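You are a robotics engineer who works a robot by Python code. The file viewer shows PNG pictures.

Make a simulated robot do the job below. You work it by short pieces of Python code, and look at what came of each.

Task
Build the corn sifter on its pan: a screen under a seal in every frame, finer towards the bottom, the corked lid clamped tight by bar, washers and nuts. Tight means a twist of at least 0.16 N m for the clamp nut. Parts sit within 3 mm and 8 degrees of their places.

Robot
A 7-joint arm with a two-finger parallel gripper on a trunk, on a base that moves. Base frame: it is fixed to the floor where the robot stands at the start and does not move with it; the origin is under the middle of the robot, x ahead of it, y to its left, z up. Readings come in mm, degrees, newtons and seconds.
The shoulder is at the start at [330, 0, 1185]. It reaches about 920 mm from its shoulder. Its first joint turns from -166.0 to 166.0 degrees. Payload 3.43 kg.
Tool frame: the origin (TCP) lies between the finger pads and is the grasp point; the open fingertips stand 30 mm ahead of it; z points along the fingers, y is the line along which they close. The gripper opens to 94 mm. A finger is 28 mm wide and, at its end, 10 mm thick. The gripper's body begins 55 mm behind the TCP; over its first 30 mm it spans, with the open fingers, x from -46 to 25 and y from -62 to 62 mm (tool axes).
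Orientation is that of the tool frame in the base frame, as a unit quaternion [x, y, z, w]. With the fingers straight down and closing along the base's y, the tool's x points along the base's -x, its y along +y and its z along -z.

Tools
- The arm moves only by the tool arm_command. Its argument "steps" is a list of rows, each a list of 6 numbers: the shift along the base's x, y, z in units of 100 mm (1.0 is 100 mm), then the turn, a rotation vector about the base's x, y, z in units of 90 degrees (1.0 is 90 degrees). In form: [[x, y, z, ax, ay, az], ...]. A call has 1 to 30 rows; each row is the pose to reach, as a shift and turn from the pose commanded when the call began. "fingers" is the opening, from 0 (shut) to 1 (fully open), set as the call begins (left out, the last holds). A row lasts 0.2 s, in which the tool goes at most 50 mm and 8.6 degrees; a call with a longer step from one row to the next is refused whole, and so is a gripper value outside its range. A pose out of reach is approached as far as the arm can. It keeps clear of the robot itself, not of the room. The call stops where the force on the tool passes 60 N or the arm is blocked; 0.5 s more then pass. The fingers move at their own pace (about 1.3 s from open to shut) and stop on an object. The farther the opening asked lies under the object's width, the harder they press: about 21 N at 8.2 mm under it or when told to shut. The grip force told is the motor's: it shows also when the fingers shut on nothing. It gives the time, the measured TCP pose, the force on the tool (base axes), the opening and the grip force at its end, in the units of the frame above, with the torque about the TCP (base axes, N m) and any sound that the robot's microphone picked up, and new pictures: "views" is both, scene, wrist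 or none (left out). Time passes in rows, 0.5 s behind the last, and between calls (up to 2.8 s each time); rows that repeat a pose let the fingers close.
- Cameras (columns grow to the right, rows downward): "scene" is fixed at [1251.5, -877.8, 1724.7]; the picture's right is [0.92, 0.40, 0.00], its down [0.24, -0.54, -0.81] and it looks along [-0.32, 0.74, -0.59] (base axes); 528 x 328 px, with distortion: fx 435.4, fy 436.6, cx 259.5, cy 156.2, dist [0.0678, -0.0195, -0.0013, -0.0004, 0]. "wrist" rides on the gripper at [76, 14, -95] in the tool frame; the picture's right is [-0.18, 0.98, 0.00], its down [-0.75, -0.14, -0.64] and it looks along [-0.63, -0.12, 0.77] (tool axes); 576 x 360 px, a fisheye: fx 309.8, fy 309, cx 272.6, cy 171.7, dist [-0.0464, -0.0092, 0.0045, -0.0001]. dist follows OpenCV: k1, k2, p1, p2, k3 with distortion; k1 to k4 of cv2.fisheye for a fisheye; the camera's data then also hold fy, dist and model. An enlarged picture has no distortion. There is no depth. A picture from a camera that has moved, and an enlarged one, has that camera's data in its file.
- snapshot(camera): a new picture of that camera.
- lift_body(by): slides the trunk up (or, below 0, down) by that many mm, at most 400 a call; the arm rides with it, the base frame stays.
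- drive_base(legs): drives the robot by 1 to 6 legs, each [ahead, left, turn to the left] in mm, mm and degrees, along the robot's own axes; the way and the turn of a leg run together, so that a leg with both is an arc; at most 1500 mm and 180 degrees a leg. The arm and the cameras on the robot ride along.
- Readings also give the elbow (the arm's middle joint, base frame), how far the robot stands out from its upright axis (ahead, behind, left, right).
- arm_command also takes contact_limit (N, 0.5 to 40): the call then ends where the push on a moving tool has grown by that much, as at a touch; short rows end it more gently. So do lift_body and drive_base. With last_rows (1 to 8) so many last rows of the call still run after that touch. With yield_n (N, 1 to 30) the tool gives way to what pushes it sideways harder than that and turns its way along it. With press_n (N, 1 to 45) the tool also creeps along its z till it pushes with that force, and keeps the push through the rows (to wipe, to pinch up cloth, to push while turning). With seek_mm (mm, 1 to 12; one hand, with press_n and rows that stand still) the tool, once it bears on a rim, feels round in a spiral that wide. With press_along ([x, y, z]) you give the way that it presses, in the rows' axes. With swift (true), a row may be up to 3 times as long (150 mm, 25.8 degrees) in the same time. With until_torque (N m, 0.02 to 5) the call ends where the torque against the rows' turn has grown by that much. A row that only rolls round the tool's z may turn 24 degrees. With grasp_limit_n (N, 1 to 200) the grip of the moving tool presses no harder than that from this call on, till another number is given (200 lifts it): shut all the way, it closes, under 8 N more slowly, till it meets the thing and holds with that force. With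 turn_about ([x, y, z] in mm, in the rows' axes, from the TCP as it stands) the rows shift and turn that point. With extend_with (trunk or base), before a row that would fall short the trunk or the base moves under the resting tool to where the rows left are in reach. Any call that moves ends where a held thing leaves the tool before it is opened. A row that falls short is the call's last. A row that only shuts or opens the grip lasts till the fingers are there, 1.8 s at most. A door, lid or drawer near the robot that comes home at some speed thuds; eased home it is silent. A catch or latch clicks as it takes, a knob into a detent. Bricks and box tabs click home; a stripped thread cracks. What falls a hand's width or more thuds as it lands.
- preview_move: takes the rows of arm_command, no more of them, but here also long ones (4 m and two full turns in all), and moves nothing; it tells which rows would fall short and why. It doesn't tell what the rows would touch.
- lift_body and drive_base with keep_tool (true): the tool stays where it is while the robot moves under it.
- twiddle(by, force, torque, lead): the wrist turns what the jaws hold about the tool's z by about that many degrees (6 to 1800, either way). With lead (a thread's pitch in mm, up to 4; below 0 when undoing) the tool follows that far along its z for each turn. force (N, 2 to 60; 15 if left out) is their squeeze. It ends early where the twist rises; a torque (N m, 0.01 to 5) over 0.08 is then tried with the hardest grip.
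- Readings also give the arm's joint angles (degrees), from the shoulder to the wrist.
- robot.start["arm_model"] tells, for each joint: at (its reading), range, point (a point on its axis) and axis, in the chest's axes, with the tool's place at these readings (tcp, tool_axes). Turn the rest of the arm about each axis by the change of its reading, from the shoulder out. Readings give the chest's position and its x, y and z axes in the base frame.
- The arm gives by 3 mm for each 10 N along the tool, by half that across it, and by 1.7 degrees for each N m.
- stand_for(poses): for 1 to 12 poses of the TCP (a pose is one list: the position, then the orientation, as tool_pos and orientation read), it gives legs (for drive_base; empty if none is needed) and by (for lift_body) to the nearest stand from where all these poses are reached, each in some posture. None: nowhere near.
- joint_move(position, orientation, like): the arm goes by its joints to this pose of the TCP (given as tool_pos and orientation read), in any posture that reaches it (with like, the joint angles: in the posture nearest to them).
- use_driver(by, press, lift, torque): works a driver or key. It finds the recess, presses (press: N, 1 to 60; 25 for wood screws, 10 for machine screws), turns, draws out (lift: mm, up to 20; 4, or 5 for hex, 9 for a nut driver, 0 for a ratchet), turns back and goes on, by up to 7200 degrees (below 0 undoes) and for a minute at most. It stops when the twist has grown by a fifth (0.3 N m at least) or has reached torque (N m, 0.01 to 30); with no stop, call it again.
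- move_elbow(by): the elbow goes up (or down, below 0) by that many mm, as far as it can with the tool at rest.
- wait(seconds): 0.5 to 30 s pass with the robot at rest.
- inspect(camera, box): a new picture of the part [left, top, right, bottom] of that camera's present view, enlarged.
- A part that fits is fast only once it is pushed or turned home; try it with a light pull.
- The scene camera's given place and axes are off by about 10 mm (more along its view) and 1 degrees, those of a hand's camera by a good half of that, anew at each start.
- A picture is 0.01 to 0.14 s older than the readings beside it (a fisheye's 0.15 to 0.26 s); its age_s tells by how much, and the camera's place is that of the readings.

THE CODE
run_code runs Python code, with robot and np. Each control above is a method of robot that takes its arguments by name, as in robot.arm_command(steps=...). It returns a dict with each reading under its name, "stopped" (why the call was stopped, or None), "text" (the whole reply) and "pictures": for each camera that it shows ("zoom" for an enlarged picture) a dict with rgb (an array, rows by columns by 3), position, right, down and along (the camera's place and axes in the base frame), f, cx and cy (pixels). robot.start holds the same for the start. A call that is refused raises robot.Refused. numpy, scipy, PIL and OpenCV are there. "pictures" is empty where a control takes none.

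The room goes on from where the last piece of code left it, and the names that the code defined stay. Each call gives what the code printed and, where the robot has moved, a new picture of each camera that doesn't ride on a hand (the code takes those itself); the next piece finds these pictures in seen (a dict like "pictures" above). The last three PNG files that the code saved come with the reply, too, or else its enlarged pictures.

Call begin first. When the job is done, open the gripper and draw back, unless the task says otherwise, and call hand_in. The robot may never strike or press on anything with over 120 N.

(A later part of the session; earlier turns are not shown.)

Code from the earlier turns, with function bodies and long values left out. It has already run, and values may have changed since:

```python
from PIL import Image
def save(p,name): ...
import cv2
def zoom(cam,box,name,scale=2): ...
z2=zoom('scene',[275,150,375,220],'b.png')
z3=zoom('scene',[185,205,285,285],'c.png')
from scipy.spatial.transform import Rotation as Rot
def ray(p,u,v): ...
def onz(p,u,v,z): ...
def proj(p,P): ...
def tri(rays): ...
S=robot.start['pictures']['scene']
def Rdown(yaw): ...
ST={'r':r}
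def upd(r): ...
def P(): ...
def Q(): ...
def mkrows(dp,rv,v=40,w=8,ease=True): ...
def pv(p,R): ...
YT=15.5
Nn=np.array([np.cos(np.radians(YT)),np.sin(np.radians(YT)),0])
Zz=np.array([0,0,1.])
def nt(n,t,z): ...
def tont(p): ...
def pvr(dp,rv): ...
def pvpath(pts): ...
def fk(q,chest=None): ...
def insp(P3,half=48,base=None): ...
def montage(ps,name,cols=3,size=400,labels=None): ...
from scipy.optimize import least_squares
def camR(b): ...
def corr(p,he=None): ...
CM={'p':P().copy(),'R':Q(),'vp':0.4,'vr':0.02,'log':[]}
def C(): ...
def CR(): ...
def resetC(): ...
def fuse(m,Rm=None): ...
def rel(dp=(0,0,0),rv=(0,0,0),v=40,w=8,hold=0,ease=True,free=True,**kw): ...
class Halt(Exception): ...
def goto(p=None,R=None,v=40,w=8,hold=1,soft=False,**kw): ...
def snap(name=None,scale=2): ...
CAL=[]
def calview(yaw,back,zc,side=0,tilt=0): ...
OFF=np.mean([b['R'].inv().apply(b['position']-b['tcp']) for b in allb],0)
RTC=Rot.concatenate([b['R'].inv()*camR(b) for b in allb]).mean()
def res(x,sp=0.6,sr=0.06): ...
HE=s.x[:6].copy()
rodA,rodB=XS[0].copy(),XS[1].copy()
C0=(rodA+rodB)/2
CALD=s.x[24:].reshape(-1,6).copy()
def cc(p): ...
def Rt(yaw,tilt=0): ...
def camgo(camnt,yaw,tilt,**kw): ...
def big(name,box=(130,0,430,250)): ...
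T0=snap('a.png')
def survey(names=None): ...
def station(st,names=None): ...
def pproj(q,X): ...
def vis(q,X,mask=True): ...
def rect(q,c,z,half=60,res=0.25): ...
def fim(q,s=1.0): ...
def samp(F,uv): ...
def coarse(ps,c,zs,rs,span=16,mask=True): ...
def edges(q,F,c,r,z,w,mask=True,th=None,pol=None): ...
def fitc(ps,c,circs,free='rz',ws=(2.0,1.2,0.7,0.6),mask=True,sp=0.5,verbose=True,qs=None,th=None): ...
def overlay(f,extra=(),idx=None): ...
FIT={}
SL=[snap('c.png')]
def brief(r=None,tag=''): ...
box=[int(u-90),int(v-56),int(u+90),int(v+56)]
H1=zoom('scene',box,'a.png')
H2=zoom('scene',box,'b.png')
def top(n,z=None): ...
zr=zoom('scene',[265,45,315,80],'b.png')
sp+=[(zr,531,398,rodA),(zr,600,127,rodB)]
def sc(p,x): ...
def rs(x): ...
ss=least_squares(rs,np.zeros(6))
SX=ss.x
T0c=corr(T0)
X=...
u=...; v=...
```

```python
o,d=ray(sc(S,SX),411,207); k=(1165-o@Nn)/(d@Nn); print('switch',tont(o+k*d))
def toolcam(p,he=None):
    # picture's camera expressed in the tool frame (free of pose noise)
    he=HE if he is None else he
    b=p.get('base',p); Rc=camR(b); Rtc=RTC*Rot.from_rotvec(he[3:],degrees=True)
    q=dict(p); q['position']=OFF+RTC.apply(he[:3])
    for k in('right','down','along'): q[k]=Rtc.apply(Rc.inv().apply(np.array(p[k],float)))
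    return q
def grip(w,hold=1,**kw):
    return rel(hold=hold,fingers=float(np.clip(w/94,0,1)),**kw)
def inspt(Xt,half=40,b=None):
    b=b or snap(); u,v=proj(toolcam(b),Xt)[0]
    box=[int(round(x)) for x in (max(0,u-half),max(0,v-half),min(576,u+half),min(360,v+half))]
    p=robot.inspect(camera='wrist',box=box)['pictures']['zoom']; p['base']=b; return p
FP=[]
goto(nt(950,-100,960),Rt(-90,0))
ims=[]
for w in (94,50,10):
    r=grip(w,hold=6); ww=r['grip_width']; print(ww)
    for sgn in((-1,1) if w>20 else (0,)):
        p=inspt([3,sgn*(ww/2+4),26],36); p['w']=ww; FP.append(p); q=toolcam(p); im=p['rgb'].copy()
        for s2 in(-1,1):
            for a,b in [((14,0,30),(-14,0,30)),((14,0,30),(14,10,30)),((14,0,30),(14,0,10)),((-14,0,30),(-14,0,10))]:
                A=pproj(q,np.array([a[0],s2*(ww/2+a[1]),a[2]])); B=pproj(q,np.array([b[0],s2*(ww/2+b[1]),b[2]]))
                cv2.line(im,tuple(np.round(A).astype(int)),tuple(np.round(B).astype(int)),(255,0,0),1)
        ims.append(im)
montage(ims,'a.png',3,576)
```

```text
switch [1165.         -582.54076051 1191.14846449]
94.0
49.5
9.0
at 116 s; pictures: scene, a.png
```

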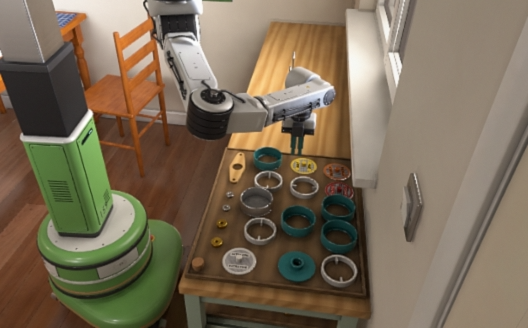

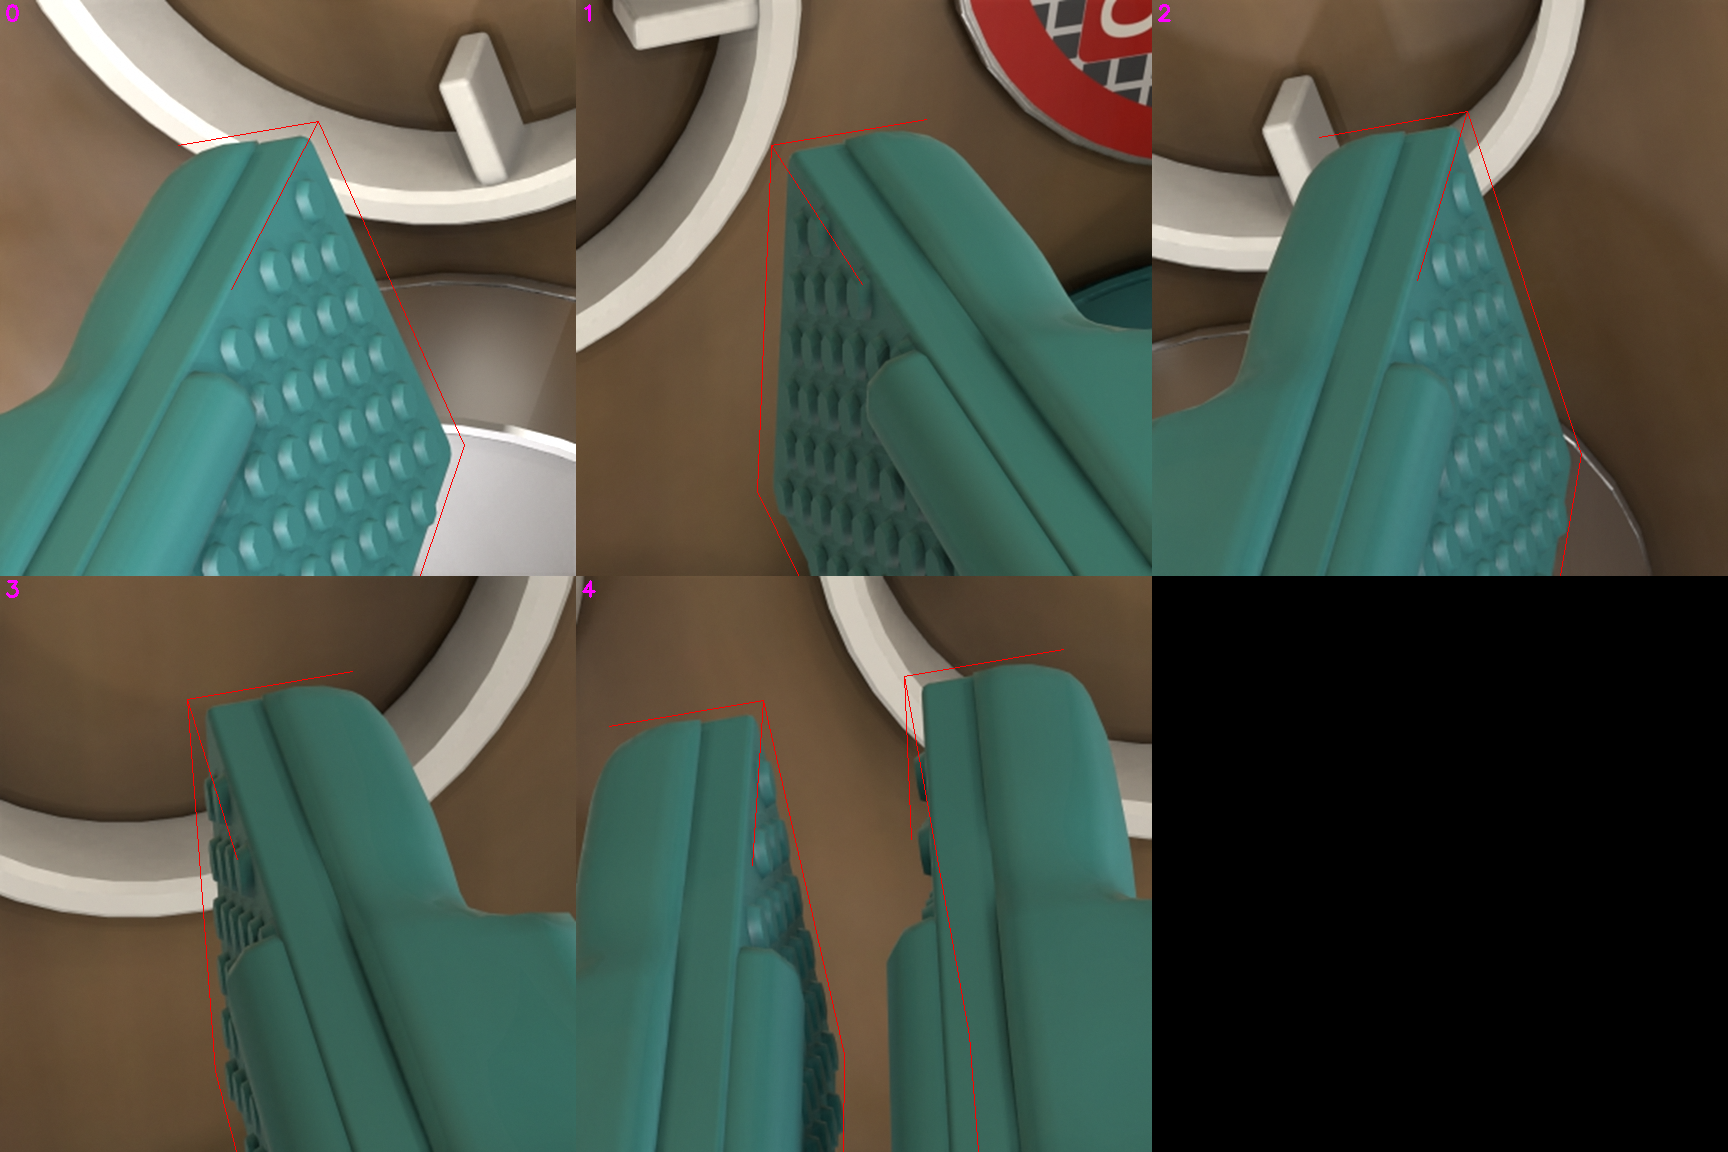

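```python
r=grip(0,hold=4); brief()
goto(nt(965,-198,845),Rt(-90,0),hold=2); brief()
r=rel((0,0,-12),v=1.0,ease=False,contact_limit=2,free=False); brief()
r=upd(robot.wait(seconds=1.5)); brief()
p=inspt([3,0,26],50); Image.fromarray(p['rgb']).save('a.png')
rel((0,0,60),hold=1); brief()
```

```text
t 117.1 ntz [949.1 -98.8 960.4] C [ 949.1 -100.4  960.6] yaw,tilt,roll [-90.    0.1  -0.1] F [ 0.7  0.9 -0.3] T [0.02 0.04 0.03] w 0.1 g 16.3 elb [ 757. -366. 1209.] j [  74   82 -101  117 -102   84  -41] | stop: None ['mean force: [-0.25, 0.05, -0.01]']
 t 118.6 ntz [ 963.3 -198.8  844.5] C [ 964.4 -198.3  844.8] yaw,tilt,roll [-90.    0.1   0.1] F [ 0.7 -0.6  0.3] T [-0.03 -0.03  0.02] w 0.1 g 16.6 elb [ 704. -372. 1159.] j [  82   75 -111  100 -109   73  -62] | stop: None ['mean force: [0.65, -0.13, -0.65]']
 t 121.0 ntz [ 964.9 -198.9  837.9] C [ 964.9 -198.9  837.9] yaw,tilt,roll [-90.   0.   0.] F [ 0.6 -1.3  1. ] T [-0.04  0.01 -0.02] w 0.1 g 16.4 elb [ 706. -375. 1157.] j [  81   75 -111  100 -109   72  -61] | stop: stopped in row 8: the force on the tool changed by as much as was asked; the commanded pose now lies on the row's line, as far along as the tool got ["stopped in row 8: the force on the tool changed by as much as was asked; the commanded pose now lies on the row's line, as far along as the tool got"]
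 t 122.5 ntz [ 964.9 -198.6  837.9] C [ 964.9 -198.9  837.9] yaw,tilt,roll [-90.   0.   0.] F [-1.1 -1.   1. ] T [-0.07  0.01  0.  ] w 0.1 g 16.3 elb [ 706. -375. 1157.] j [  81   75 -111  100 -109   72  -61] | stop: None ['mean force: [0.2, -1.18, 0.96]']
 t 124.0 ntz [ 964.1 -196.7  897.8] C [ 964.5 -197.8  897.8] yaw,tilt,roll [-90.    0.1   0.1] F [ 0.4 -0.5  1. ] T [-0.    0.02  0.03] w 0.1 g 15.9 elb [ 705. -381. 1192.] j [  82   80 -107  105 -104   76  -60] | stop: None
at 124 s; pictures: scene, a.png
```

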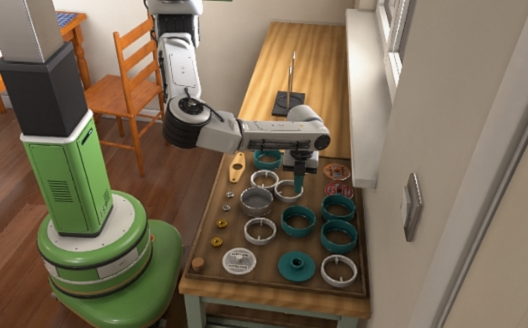

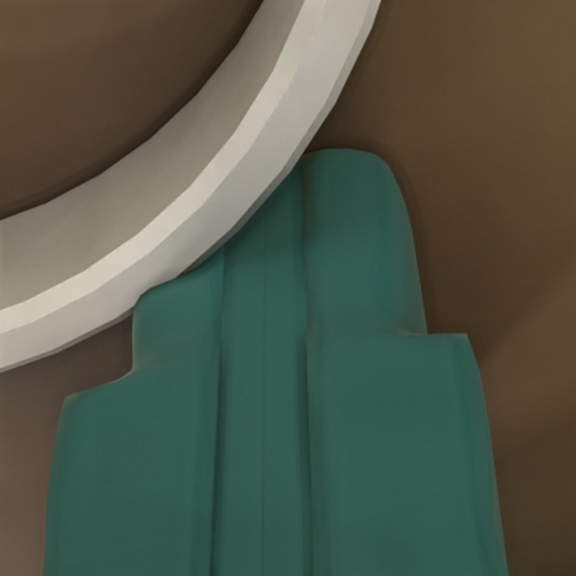

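```python
def rel(dp=(0,0,0),rv=(0,0,0),v=40,w=8,hold=0,ease=True,free=True,**kw):
    dp=np.array(dp,float); rv=np.array(rv,float)
    rows=mkrows(dp,rv,v,w,ease); rows+= [rows[-1]]*hold
    if len(rows)>30:
        k=int(np.ceil(len(rows)/24))
        for i in range(k):
            r=rel(dp/k,rv/k,v,w,hold if i==k-1 else 0,ease,free,**kw)
            if r['stopped']: break
        return r
    r=upd(robot.arm_command(steps=[[float(x) for x in a] for a in rows],**kw))
    st=r['stopped'] or ''
    if "lies on the row's line" in st and np.linalg.norm(dp)>0 and np.linalg.norm(rv)<1e-6 and 'last_rows' not in kw:
        u=dp/np.linalg.norm(dp); CM['p']=CM['p']+u*((P()-CM['p'])@u); CM['vp']+=0.1
    elif st or 'out of reach' in r['text'] or any(k in kw for k in('press_n','yield_n','turn_about')):
        if 'out of reach' in r['text']: print('!!',[l for l in r['text'].split('\n') if 'out of reach' in l]); r['stopped']=r['stopped'] or 'reach'
        resetC()
    else:
        CM['p']=CM['p']+dp; CM['R']=Rot.from_rotvec(rv,degrees=True)*CM['R']
        d=np.linalg.norm(dp); a=np.linalg.norm(rv)
        e=P()-CM['p']; er=(Q()*CM['R'].inv()).as_rotvec(degrees=True); CM['log'].append(np.r_[d,a,e,er])
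        if free and (d>0.5 or a>0.3):
            CM['vp']+=0.005+(0.0007*d)**2+(0.002*a)**2; CM['vr']+=0.0003+(0.0001*d)**2+(0.0005*a)**2
            if np.linalg.norm(e)>3.5: print('!! pose off by',e.round(1))
            else: fuse(P(),Q())
    return r
L=np.array(CM['log']); print(L[L[:,0]>5][:,2:].std(0).round(2),L[L[:,0]>5][:,2:].mean(0).round(2))
qs=[corr(c['S'],HE+CALD[i]) for i,c in enumerate(CAL)]
for r0 in [(52.5,819),(52,821),(53,818)]:
    FIT['ring']=fitc(None,C0,[r0,(r0[0]-3,r0[1])],qs=qs,sp=0.3,ws=(1.4,1.0,0.8))
montage(overlay(FIT['ring'],idx=[0,3,4,5,7,8]),'a.png',3,576)
print(tont(C0))
```

```text
[1.34 1.1  0.92 0.13 0.15 0.14] [-0.12 -0.07  0.07  0.02  0.05  0.  ]
[893.7 406.6 820.5] [[53.0, 820.54], [49.42, 819.6]] inl 1573 / 1960 off 0.8
[893.7 406.6 820.6] [[52.99, 820.61], [49.37, 819.84]] inl 1591 / 1957 off 0.9
[893.8 406.6 820.6] [[53.01, 820.59], [49.47, 819.45]] inl 1565 / 1952 off 0.8
[ 893.49981524  406.55657679 1009.01817953]
at 124 s; pictures: a.png
```

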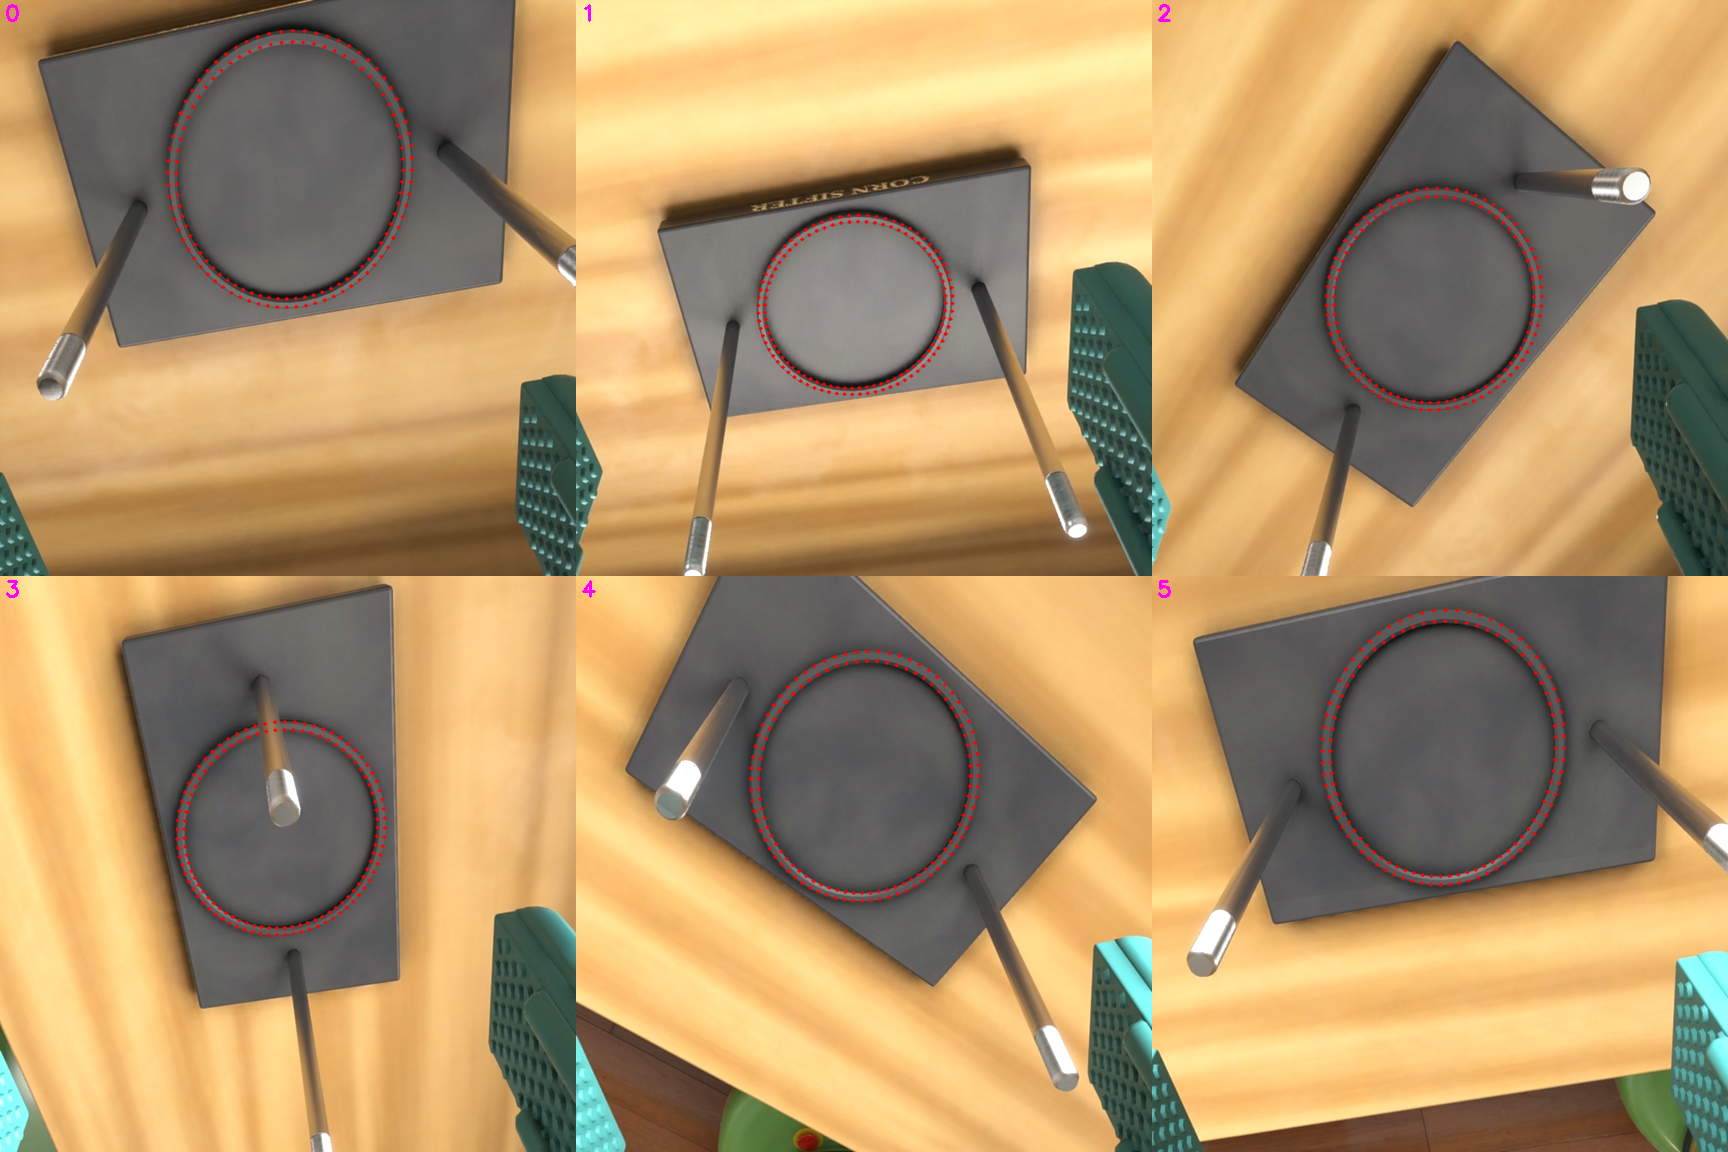

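```python
def occl(cam,X,w):
    boxes=[((-27,-64,-140),(27,64,-53))]
    for s in(-1,1):
        for (a,b,z0,z1,xx) in [(-0.8,11,4,31,15),(-3.2,17,-55,8.5,15.5),(-3,19,-55,-35,18)]:
            ys=sorted((s*(w/2+a),s*(w/2+b))); boxes.append(((-xx,ys[0],z0),(xx,ys[1],z1)))
    D=X-cam; hit=np.zeros(len(X),bool)
    for lo,hi in boxes:
        with np.errstate(divide='ignore',invalid='ignore'):
            t1=(np.array(lo)-cam)/D; t2=(np.array(hi)-cam)/D
        tn=np.minimum(t1,t2).max(1); tf=np.maximum(t1,t2).min(1)
        hit|=(tn<tf)&(tn<1)&(tf>0)
    return hit
TH2=np.linspace(0,2*np.pi,180,endpoint=False)
def cpts(x,r,h,up0):
    # circle of radius r at height h above the model origin; x=[centre(3), tilt(2) deg]; tool frame
    e1=np.cross(up0,[0,1.,0]); e1/=np.linalg.norm(e1); e2=np.cross(up0,e1)
    Rr=Rot.from_rotvec(np.radians(x[3]*e1+x[4]*e2)); a,b,up=Rr.apply(e1),Rr.apply(e2),Rr.apply(up0)
    Uu=np.cos(TH2)[:,None]*a+np.sin(TH2)[:,None]*b
    return x[:3]+h*up+r*Uu,Uu,up
def fitpose(ps,model,c0,up0,sz=1.5,st=2.0,ws=(2.5,1.5,0.8,0.5,0.4),cyl=(),wid=None,verbose=True,tag=''):
    # model: (r,h,kind) kind: all / near / far ; cyl: occluding (centre,up,r,h0,h1)
    ps=ps if isinstance(ps,list) else [ps]
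    qs=[toolcam(p) for p in ps]; Fs=[fim(q) for q in qs]; wid=ST['r']['grip_width'] if wid is None else wid
    c0=np.array(c0,float); up0=np.array(up0,float)/np.linalg.norm(up0); x=np.r_[c0,0,0]
    for w in ws:
        E=[]
        for i,q in enumerate(qs):
            cam=q['position']
            for k,m in enumerate(model):
                r,h,kind=m[:3]; X,Uu,up=cpts(x,r,h,up0)
                view=cam-X; vh=view-np.outer(view@up,up); fac=(vh*Uu).sum(1)/np.linalg.norm(view,axis=1)
                ok=~occl(cam,X,wid)
                if kind=='near': ok&=fac>0.03
                if kind=='far': ok&=fac<-0.03
                if len(m)>3:   # must be seen through the opening (radius, height)
                    ro,ho=m[3]; Y=X+view*((ho-h)/(view@up))[:,None]-(x[:3]+ho*up); ok&=np.linalg.norm(Y,axis=1)<ro-1
                for cc_,u_,r_,h0,h1 in cyl:
                    for hh in np.linspace(h0,h1,8):
                        tt=((cc_+hh*u_-X)@u_)/(view@u_); Y=X+view*tt[:,None]-(cc_+hh*u_); ok&=~((np.linalg.norm(Y,axis=1)<r_+1.2)&(tt>0))
                uv=pproj(q,X); ok&=(uv>4).all(1)&(uv<571).all(1)
                tg=pproj(q,X+0.1*np.cross(up,Uu))-uv; tg/=np.linalg.norm(tg,axis=1)[:,None]; nr=np.c_[tg[:,1],-tg[:,0]]
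                sc_=q['f']/((X-cam)@q['along']); s=np.linspace(-w,w,41); pts=uv[:,None]+nr[:,None]*(s[None,:,None]*sc_[:,None,None]); g=0
                for kk in(-2,0,2): g=g+samp(Fs[i],pts+nr[:,None]*0.7+tg[:,None]*kk)-samp(Fs[i],pts-nr[:,None]*0.7+tg[:,None]*kk)
                g=np.linalg.norm(g,axis=2)/3; j=(g*(1-0.3*(s/w)**2)).argmax(1); ii=np.arange(len(j))
                nvis=ok.sum(); ok&=(j>0)&(j<40)&(g[ii,j]>0.01)
                E.append((i,r,h,ok,pts[ii,j][ok],nr[ok],sc_[ok],np.minimum(g[ii,j][ok]/0.04,1),nvis))
        def rs(x,raw=False):
            o=[]
            for i,r,h,ok,pts,nr,sc_,wt,_ in E:
                e=((pproj(qs[i],cpts(x,r,h,up0)[0][ok])-pts)*nr).sum(1)/sc_
                if not raw: e=e/max(0.2,w/5); e=wt*np.sign(e)*np.sqrt(np.log1p(e*e))*0.4
                o.append(e)
            if raw: return o
            d=x[:3]-c0
            return np.r_[np.concatenate(o),(d@up0)/sz,d/10,x[3:]/st]
        x=least_squares(rs,x,max_nfev=30).x
    e=np.concatenate(rs(x,True)); up=cpts(x,1,0,up0)[2]
    ims=[]
    for i,q in enumerate(qs):
        im=q['rgb'].copy()
        for ii,r,h,ok,*_ in E:
            if ii==i:
                for u,v in pproj(q,cpts(x,r,h,up0)[0][ok][::2]): cv2.circle(im,(int(round(u*4)),int(round(v*4))),5,(255,0,0),-1,cv2.LINE_AA,2)
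        ims.append(im)
    if verbose: print(tag,'c',x[:3].round(2),'moved',(x[:3]-c0).round(2),'tilt',x[3:].round(2),'inl',(np.abs(e)<0.25).sum(),'/',sum(k[-1] for k in E))
    return dict(c=x[:3],up=up,ims=ims,inl=(np.abs(e)<0.25).sum()/max(1,sum(k[-1] for k in E)))
def w2t(X): return CR().inv().apply(np.array(X)-C())
def t2w(X): return C()+CR().apply(X)
def upt(): return CR().inv().apply(Zz)
def wide(Xt,rad):
    b=snap(); q=toolcam(b); d=np.linalg.norm(np.array(Xt)-q['position'])
    return inspt(Xt,min(170,rad/d*310*1.1),b)
M_PAN=[(48.05,0,'all'),(45.03,-0.15,'all'),(48,-33.3,'near')]
pan=top('pan')
grip(22,hold=3)
Rg=Rt(-90); pg=pan-45.4*Nn; pg[2]=841-18+30
goto(pg+[0,0,45],Rg,hold=2); brief()
p=wide(w2t(pan),55); f=fitpose(p,M_PAN,w2t(pan),upt(),sz=0.7,st=0.2); print(tont(t2w(f['c'])))
montage(f['ims'],'a.png',1,576)
```

```text
t 127.1 ntz [ 800.2 -219.2  898.1] C [ 799.9 -218.5  898. ] yaw,tilt,roll [-90.    0.1  -0.1] F [ 0.5 -1.6 -0.5] T [0.01 0.02 0.  ] w 21.8 g 0.0 elb [ 548. -401. 1220.] j [ 106   85 -117  128 -111   72  -60] | stop: None ['mean force: [-0.02, 0.18, -0.09]']
 c [-0.5  44.35 57.04] moved [-0.87 -0.82 -0.35] tilt [0.07 0.1 ] inl 304 / 350
[ 844.24241044 -218.98558951  841.01617699]
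at 127 s; pictures: scene, a.png
```

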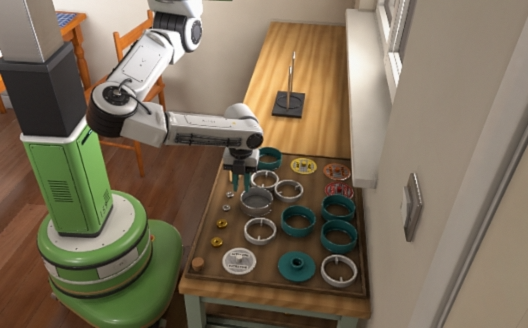

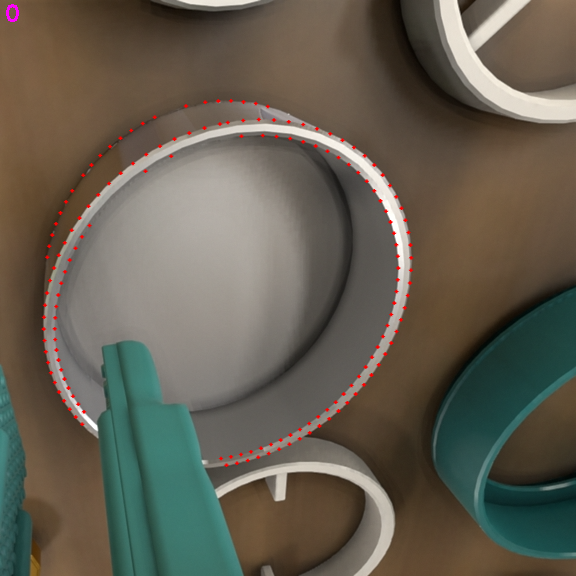

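```python
def down(d,v=5,lim=4,dirv=None,**kw):
    dirv=-Zz if dirv is None else np.array(dirv)
    return rel(dirv*d,v=v,ease=False,contact_limit=lim,free=False,**kw)
def shut(hold=3,**kw): return rel(hold=hold,fingers=0.0,**kw)
pan=t2w(f['c']); pg=pan-45.4*Nn; pg[2]=841-18+30
goto(pg+[0,0,24],Rg); r=down(24); brief()
assert not r['stopped']
shut(); brief()
rel((0,0,25),v=10,hold=2); brief()
p=wide([0,45.4,12],58); f=fitpose(p,M_PAN,[0,45.4,12],[0,0,-1],sz=2,st=3)
montage(f['ims'],'a.png',1,576)
```

```text
t 129.2 ntz [ 798.8 -217.7  853.2] C [ 798.7 -219.1  852.9] yaw,tilt,roll [-90.    0.1   0.1] F [ 0.5 -0.4  0.3] T [-0.02 -0.06 -0.01] w 21.8 g 0.0 elb [ 553. -398. 1184.] j [ 106   81 -122  124 -116   70  -60] | stop: None 
 t 130.8 ntz [ 799.6 -217.6  852. ] C [ 798.7 -219.1  852.9] yaw,tilt,roll [-90.1   0.3   0. ] F [-0.5 -0.2 -0.5] T [0.   0.   0.02] w 4.4 g 20.7 elb [ 552. -397. 1183.] j [ 106   81 -122  124 -116   70  -60] | stop: None ['mean force: [0.16, -0.25, 0.04]']
 t 132.1 ntz [ 798.9 -217.9  880.1] C [ 798.8 -218.8  878.4] yaw,tilt,roll [-90.1   0.1   0.1] F [-0.4 -0.4 -0.5] T [0.   0.05 0.01] w 4.4 g 20.4 elb [ 548. -399. 1199.] j [ 106   83 -119  126 -114   72  -60] | stop: None ['mean force: [-0.03, 0.09, -0.75]']
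 c [-1.04 45.98 11.46] moved [-1.04  0.58 -0.54] tilt [-0.14  0.52] inl 276 / 302
at 132 s; pictures: scene, a.png
```

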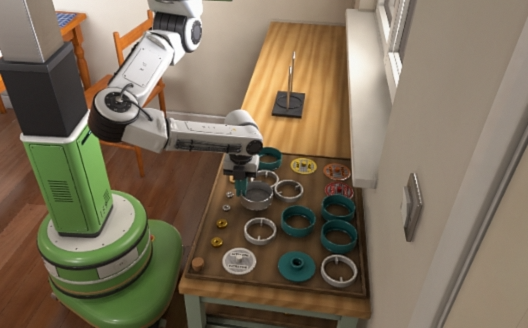

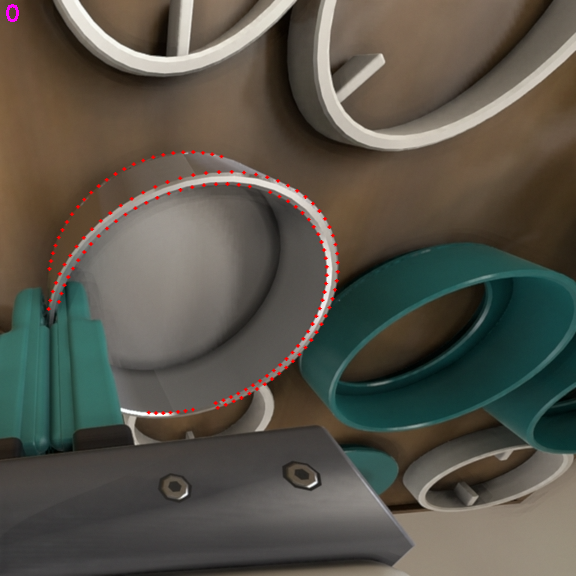

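```python
held=f['c'].copy(); SC=FIT['ring']['c'].copy()
def tcp_for(target,R,h): return np.array(target)-R.apply(h)
Rs=Rt(-75)
goto(nt(850,-200,930),Rt(-90),v=30)
tgt=np.array([SC[0],SC[1],816+33.5+45]); ps=tcp_for(tgt,Rs,held); print(tont(ps))
print(pvpath([(nt(850,150,930),Rs),(ps-Nn*110,Rs),(ps,Rs),(ps-[0,0,45],Rs)]))
goto(nt(850,150,930),Rs,v=35); brief()
goto(ps-Nn*110,Rs,v=30); brief()
r=upd(robot.move_elbow(by=30)); brief()
snap('a.png')
```

```text
[849.07977173 395.71371186 905.95856003]
every row is in reach
 t 136.0 ntz [850.6 149.7 931. ] C [850.1 149.9 930.3] yaw,tilt,roll [-75.1   0.    0. ] F [-0.2  0.4 -1.1] T [-0.    0.03  0.01] w 4.4 g 21.0 elb [ 903. -178. 1114.] j [  35   67  -98  124 -114   96  -11] | stop: None 
 t 138.8 ntz [741.1 396.5 906.1] C [739.6 395.9 906. ] yaw,tilt,roll [-75.1  -0.   -0.2] F [ 0.6 -0.2 -0.6] T [0.01 0.04 0.02] w 4.4 g 20.7 elb [ 892.  104. 1089.] j [ -14   61  -86   97 -118   97    7] | stop: None 
 t 139.7 ntz [741.1 396.6 906.1] C [739.6 395.9 906. ] yaw,tilt,roll [-75.1  -0.   -0.2] F [-1.   0.7 -0.7] T [-0.02  0.04 -0.02] w 4.4 g 20.9 elb [ 906.  106. 1114.] j [ -14   66  -90   96 -114   92    9] | stop: None
at 140 s; pictures: scene, a.png
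```

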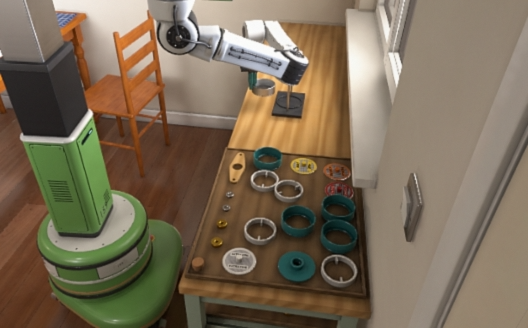

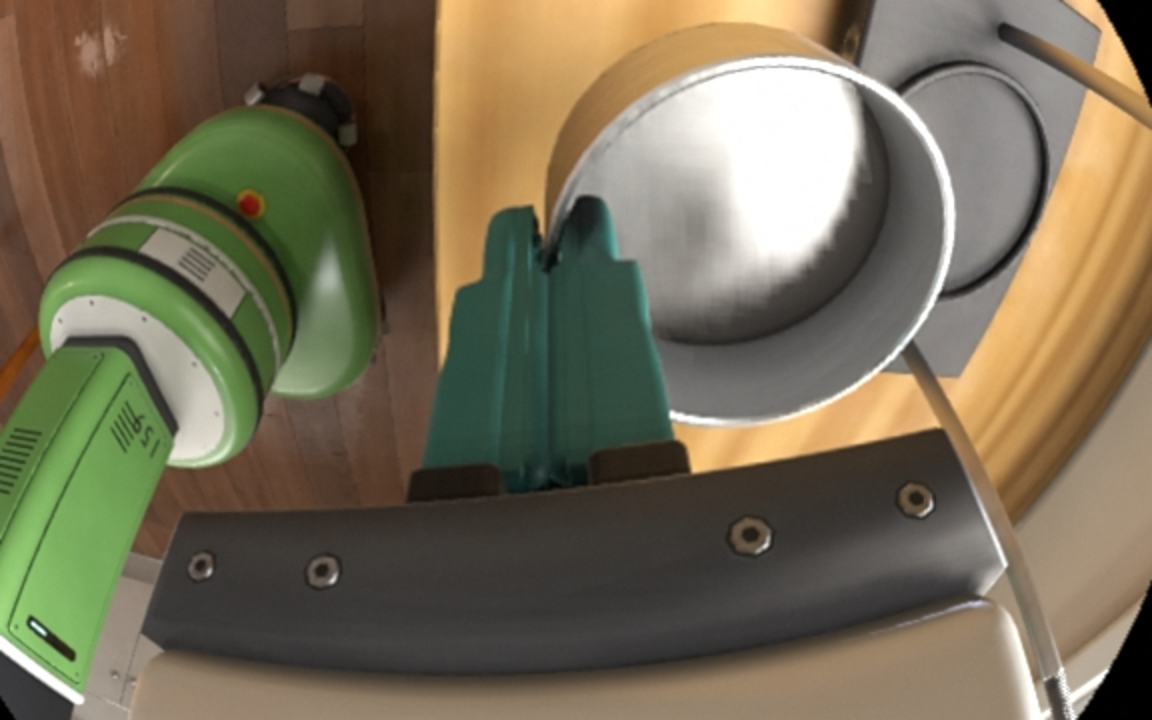

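```python
r=upd(robot.move_elbow(by=80)); brief()
r=rel(ps-C(),v=5,ease=False,contact_limit=4); brief()
rel(hold=2)
M_RING=[(53,0,'all'),(49.35,-0.7,'all')]
p=wide([0,46,40],66)
f=fitpose(p,M_PAN,held,[0,0,-1],sz=1,st=1,tag='pan')
g=fitpose(p,M_RING,w2t(SC),upt(),sz=0.6,st=0.15,cyl=[(f['c'],f['up'],48,-33.5,0)],ws=(1.5,1,0.6,0.5),tag='ring')
print('ring-pan (ntz)',tont(CR().apply(g['c']-f['c'])).round(2))
montage(f['ims']+g['ims'],'a.png',2,576)
zoom('scene',[240,0,360,125],'b.png')
```

```text
t 140.9 ntz [741.3 396.6 905.6] C [739.6 395.9 906. ] yaw,tilt,roll [-75.1  -0.   -0.2] F [ 0.6 -0.3 -0.6] T [-0.01  0.04 -0.02] w 4.4 g 21.2 elb [ 919.  129. 1183.] j [ -16   78 -103   95 -103   78   14] | stop: None 
 t 145.7 ntz [849.6 395.8 904.9] C [849.2 395.7 905.7] yaw,tilt,roll [-75.1  -0.   -0.2] F [ 0.3  0.1 -1. ] T [-0.01  0.03  0.  ] w 4.4 g 21.2 elb [ 938.   89. 1195.] j [  -9   80 -103   85 -100   77   -4] | stop: None 
pan c [-1.07 45.8  10.97] moved [-0.03 -0.18 -0.48] tilt [0.36 0.45] inl 236 / 300
ring c [-0.97 45.04 84.93] moved [ 0.   -0.75 -0.24] tilt [ 0.   -0.01] inl 104 / 142
ring-pan (ntz) [ -0.68  -0.1  -73.96]
at 146 s; pictures: scene, a.png, b.png
```

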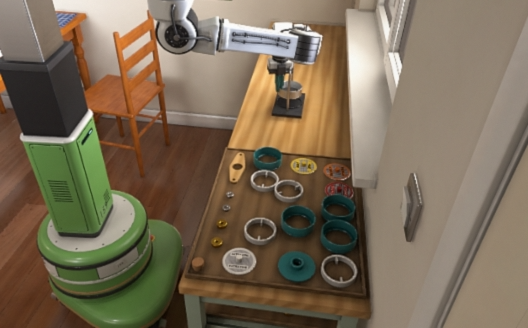

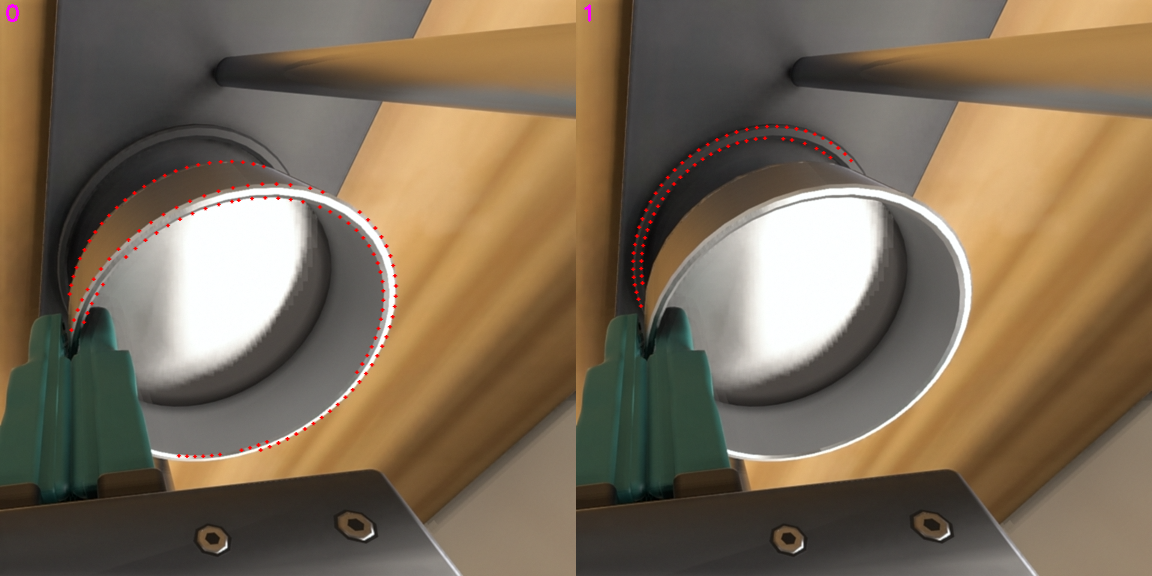

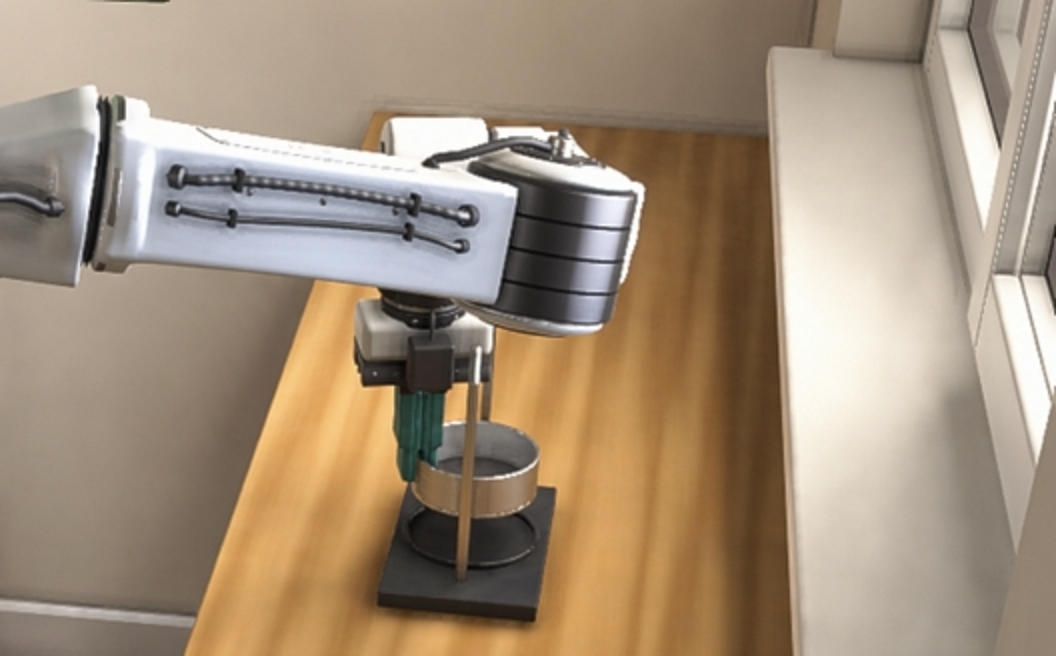

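```python
z0=C()[2]
rel(nt(-0.65,-0.1,-5),free=False)
r=down(31,v=4,lim=3); brief()
if not r['stopped']: r=down(13,v=1,lim=3); brief()
print('went',z0-C()[2])
r=upd(robot.wait(seconds=1)); brief()
p=wide([0,46,30],66); Image.fromarray(p['rgb']).save('a.png')
```

```text
t 148.8 ntz [848.8 396.2 869.4] C [848.5 395.6 869.7] yaw,tilt,roll [-75.1  -0.   -0.2] F [ 0.6  0.4 -1.3] T [0.   0.01 0.01] w 4.4 g 20.6 elb [ 932.   91. 1174.] j [ -10   77 -105   82 -102   74   -5] | stop: None 
 t 151.2 ntz [849.  395.9 862.6] C [848.5 395.6 862.6] yaw,tilt,roll [-75.1  -0.   -0.2] F [-0.3  0.1 -1. ] T [-0.05  0.07 -0.01] w 4.4 g 20.9 elb [ 929.   94. 1169.] j [ -10   76 -105   82 -102   73   -5] | stop: stopped in row 10: the force on the tool changed by as much as was asked; the commanded pose now lies on the row's line, as far along as the tool got ["stopped in row 10: the force on the tool changed by as much as was asked; the commanded pose now lies on the row's line, as far along as the tool got"]
went 43.11729584989598
 t 152.2 ntz [848.9 395.9 862.7] C [848.5 395.6 862.6] yaw,tilt,roll [-75.    0.1   0.1] F [-0.7 -0.1 -1. ] T [-0.01  0.07  0.01] w 4.4 g 20.4 elb [ 929.   94. 1169.] j [ -10   76 -105   82 -102   73   -5] | stop: None ['mean force: [0.21, 0.01, -1.33]']
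at 152 s; pictures: scene, a.png
```

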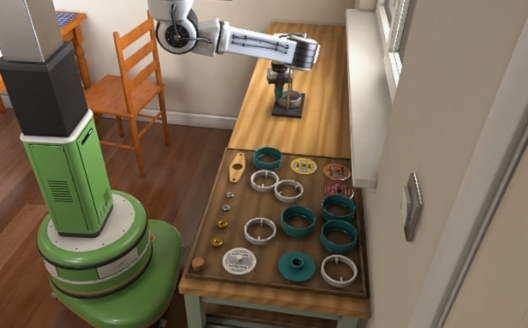

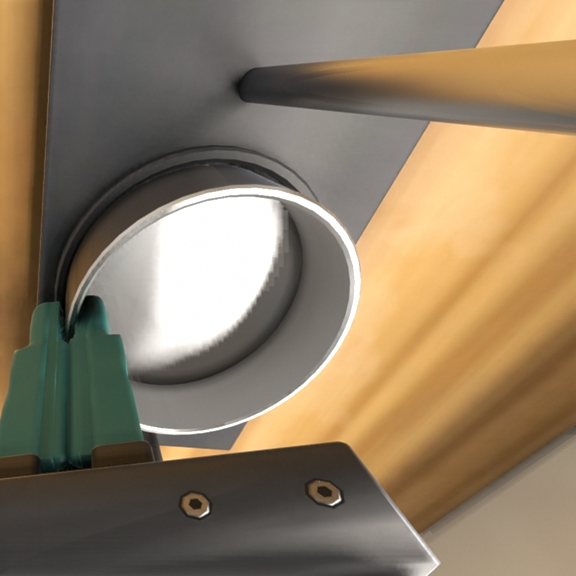

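```python
def mf(r=None):
    r=r or ST['r']
    return tont(np.array(r.get('mean force',r['force'])))
for i in range(4):
    r=rel((0,0,-0.8),hold=5,free=False); print(tont(C()).round(1),mf().round(2),tont(np.array(r['ft_torque'])).round(2))
    if mf()[2]>2: break
p=wide([0,46,30],66); f=fitpose(p,M_PAN[:2],held,[0,0,-1],sz=1,st=1,tag='pan')
g=fitpose(p,M_RING,w2t(SC),upt(),sz=0.6,st=0.15,cyl=[(f['c'],f['up'],47,-28,0)],ws=(1.0,0.6,0.5),tag='ring')
montage(f['ims']+g['ims'],'a.png',2,576)
```

```text
[848.5 395.6 861.8] [-0.19 -0.36  1.25] [0.05 0.07 0.01]
[848.5 395.6 861. ] [-0.39 -1.17  3.55] [0.   0.05 0.01]
pan c [-1.1  45.72 10.75] moved [-0.06 -0.26 -0.71] tilt [0.43 0.76] inl 198 / 246
ring c [-1.23 47.05 40.4 ] moved [-0.17  0.56 -0.06] tilt [ 0. -0.] inl 89 / 126
at 155 s; pictures: scene, a.png
```

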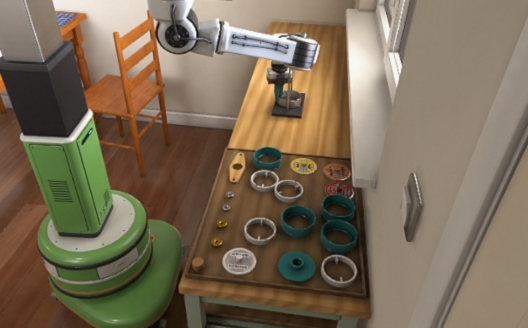

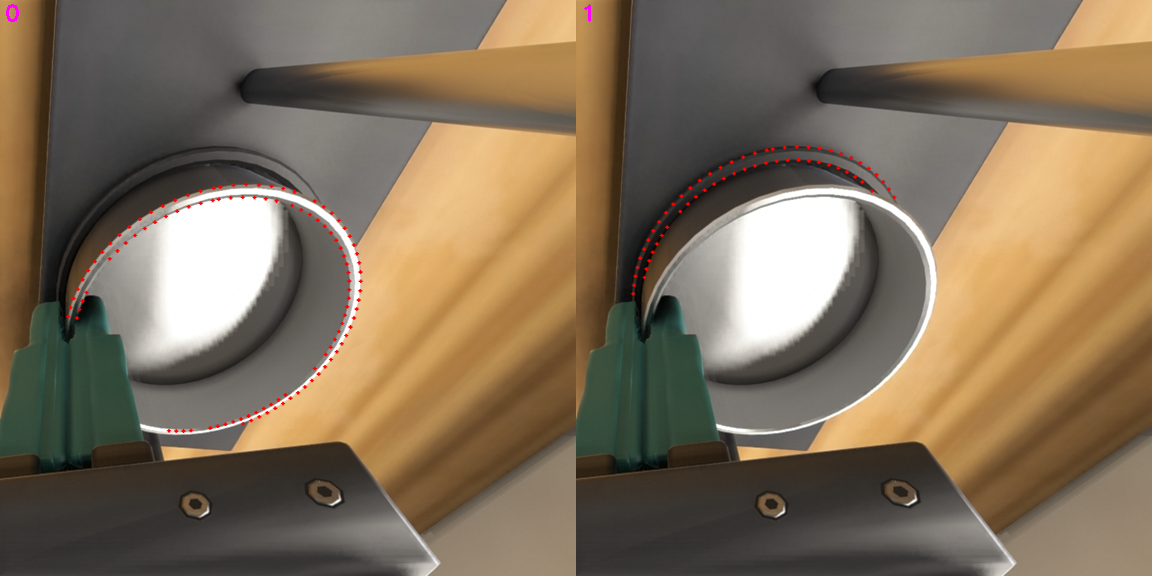

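```python
rel((0,0,1.0),free=False); grip(20,hold=3); brief()
rel((0,0,45),v=15); 
PANV=[]
def look(X,rad=60):
    rel(hold=1); b=snap(); d=np.linalg.norm(np.array(X)-b['position']); return insp(X,min(170,rad/d*310*1.1),b)
pt=np.array([SC[0],SC[1],850.3])
PANV.append(look(pt))
goto(C()-Nn*60+[0,0,40],v=20); PANV.append(look(pt))
goto(nt(790,400,960),Rt(-30),v=20); PANV.append(look(pt))
goto(nt(800,400,980),Rt(0),v=20); PANV.append(look(pt))
def vis(q,X,mask=True):
    uv=pproj(q,X); h,w=q['rgb'].shape[:2]
    ok=(uv[...,0]>3)&(uv[...,0]<w-4)&(uv[...,1]>3)&(uv[...,1]<h-4)
    if mask:
        b=q['base']; Xt=b['CR'].inv().apply(np.reshape(X,(-1,3))-b['C'])
        ok&=~occl(OFF+RTC.apply(HE[:3]),Xt,b.get('w',94)).reshape(ok.shape)
    return ok
def snap(name=None,scale=2):
    p=robot.snapshot(camera='wrist')['pictures']['wrist']; p['tcp']=P(); p['R']=Q(); p['C']=C(); p['CR']=CR(); p['w']=ST['r']['grip_width']
    if name: Image.fromarray(p['rgb']).resize((576*scale,360*scale),Image.BICUBIC).save(name)
    return p
for p in PANV: p['base']['w']=20
FIT['pan2']=fitc(PANV,pt,[(48.05,850.3),(45.03,850.2),(53,820.6)])
montage(overlay(FIT['pan2']),'a.png',2,576); brief()
```

```text
t 157.0 ntz [848.6 396.2 861.6] C [848.5 395.6 862. ] yaw,tilt,roll [-75.    0.1  -0.1] F [ 0.7 -0.6 -0.6] T [0.03 0.03 0.  ] w 20.2 g 0.1 elb [ 928.   94. 1170.] j [ -10   76 -105   82 -102   73   -5] | stop: None ['mean force: [-0.12, -0.1, 0.36]']
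[892.2 406.5 852.5] [[47.58, 852.45], [45.59, 852.94], [52.57, 825.5]] inl 525 / 610 off 1.0
 t 164.7 ntz [800.6 400.4 979.7] C [800.1 400.1 980. ] yaw,tilt,roll [-0.2 -0.2  0. ] F [-0.6 -0.6  0.8] T [ 0.02 -0.05  0.01] w 20.2 g 0.1 elb [ 936.  107. 1249.] j [ -12   88 -101   93  -93   79  -70] | stop: None ['mean force: [0.02, 0.2, 0.17]']
at 165 s; pictures: scene, a.png
```

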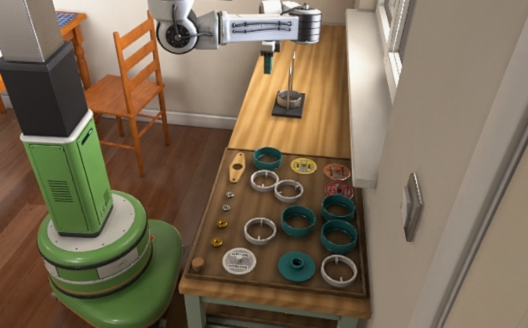

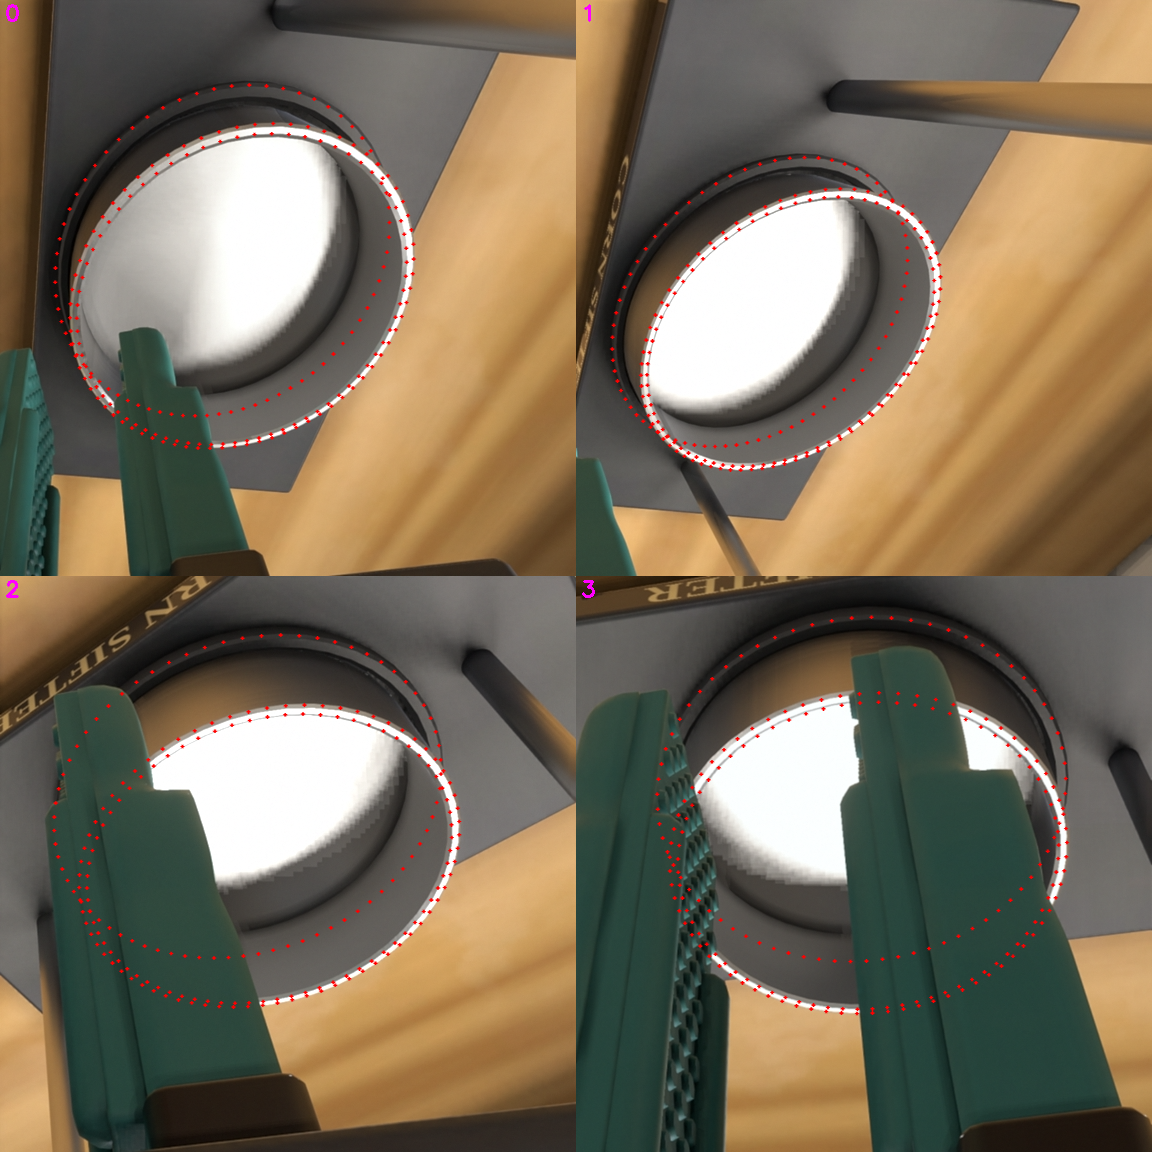

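```python
def ringviews(X,zc=1190,sts=((0,75,10),(-90,95,10),(-180,75,10)),rad=62):
    out=[]
    for yaw,back,tilt in sts:
        R=Rt(yaw,tilt); f_=Rot.from_euler('z',YT+yaw,degrees=True).apply([1,0,0])
        tcp=np.array([X[0],X[1],zc])-f_*back-R.apply(OFF)
        assert tcp[2]>1065
        goto(tcp,R,hold=2); out.append(look(X,rad))
    return out
goto(nt(800,400,1085),Rt(0),fingers=1.0)
PV=ringviews(pt)
FIT['pan2']=fitc(PV,pt,[(47.5,851.5),(45.6,851.5)])
FIT['ring2']=fitc(PV,SC,[(53,820.6)],free='')
for p in PV:
    b=p['base']; f=fitpose(p,[(47.5,0,'all'),(45.6,0,'all')],b['CR'].inv().apply(FIT['pan2']['c']-b['C']),b['CR'].inv().apply(Zz),ws=(1,0.6,0.4),st=3,wid=94)
montage(overlay(FIT['pan2'],[(53,820.6)]),'a.png',3,576); brief()
```

```text
[893.3 407.2 848.4] [[48.04, 848.36], [46.2, 854.3]] inl 353 / 475 off 1.6
[892.8 407.1 820.6] [[53.0, 820.6]] inl 144 / 180 off 1.3
 c [-55.57  13.93 226.94] moved [ 0.87 -0.77 -1.2 ] tilt [-5.2   3.88] inl 285 / 360
 c [-76.33  13.44 224.72] moved [-0.34 -0.12  0.13] tilt [-0.88  0.83] inl 187 / 360
 c [-57.12  14.14 227.91] moved [ 0.48  0.42 -0.48] tilt [ 4.08 -0.67] inl 183 / 360
 t 175.1 ntz [ 911.4  421.3 1083.3] C [ 910.4  420.8 1083.3] yaw,tilt,roll [179.8  10.    0.2] F [-0.6  0.4 -0.1] T [-0.   -0.01  0.04] w 93.7 g 0.0 elb [ 929.  101. 1346.] j [ -12  105 -103   82  -83   81   97] | stop: None ['mean force: [0.0, 0.34, 0.05]']
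at 175 s; pictures: scene, a.png
```

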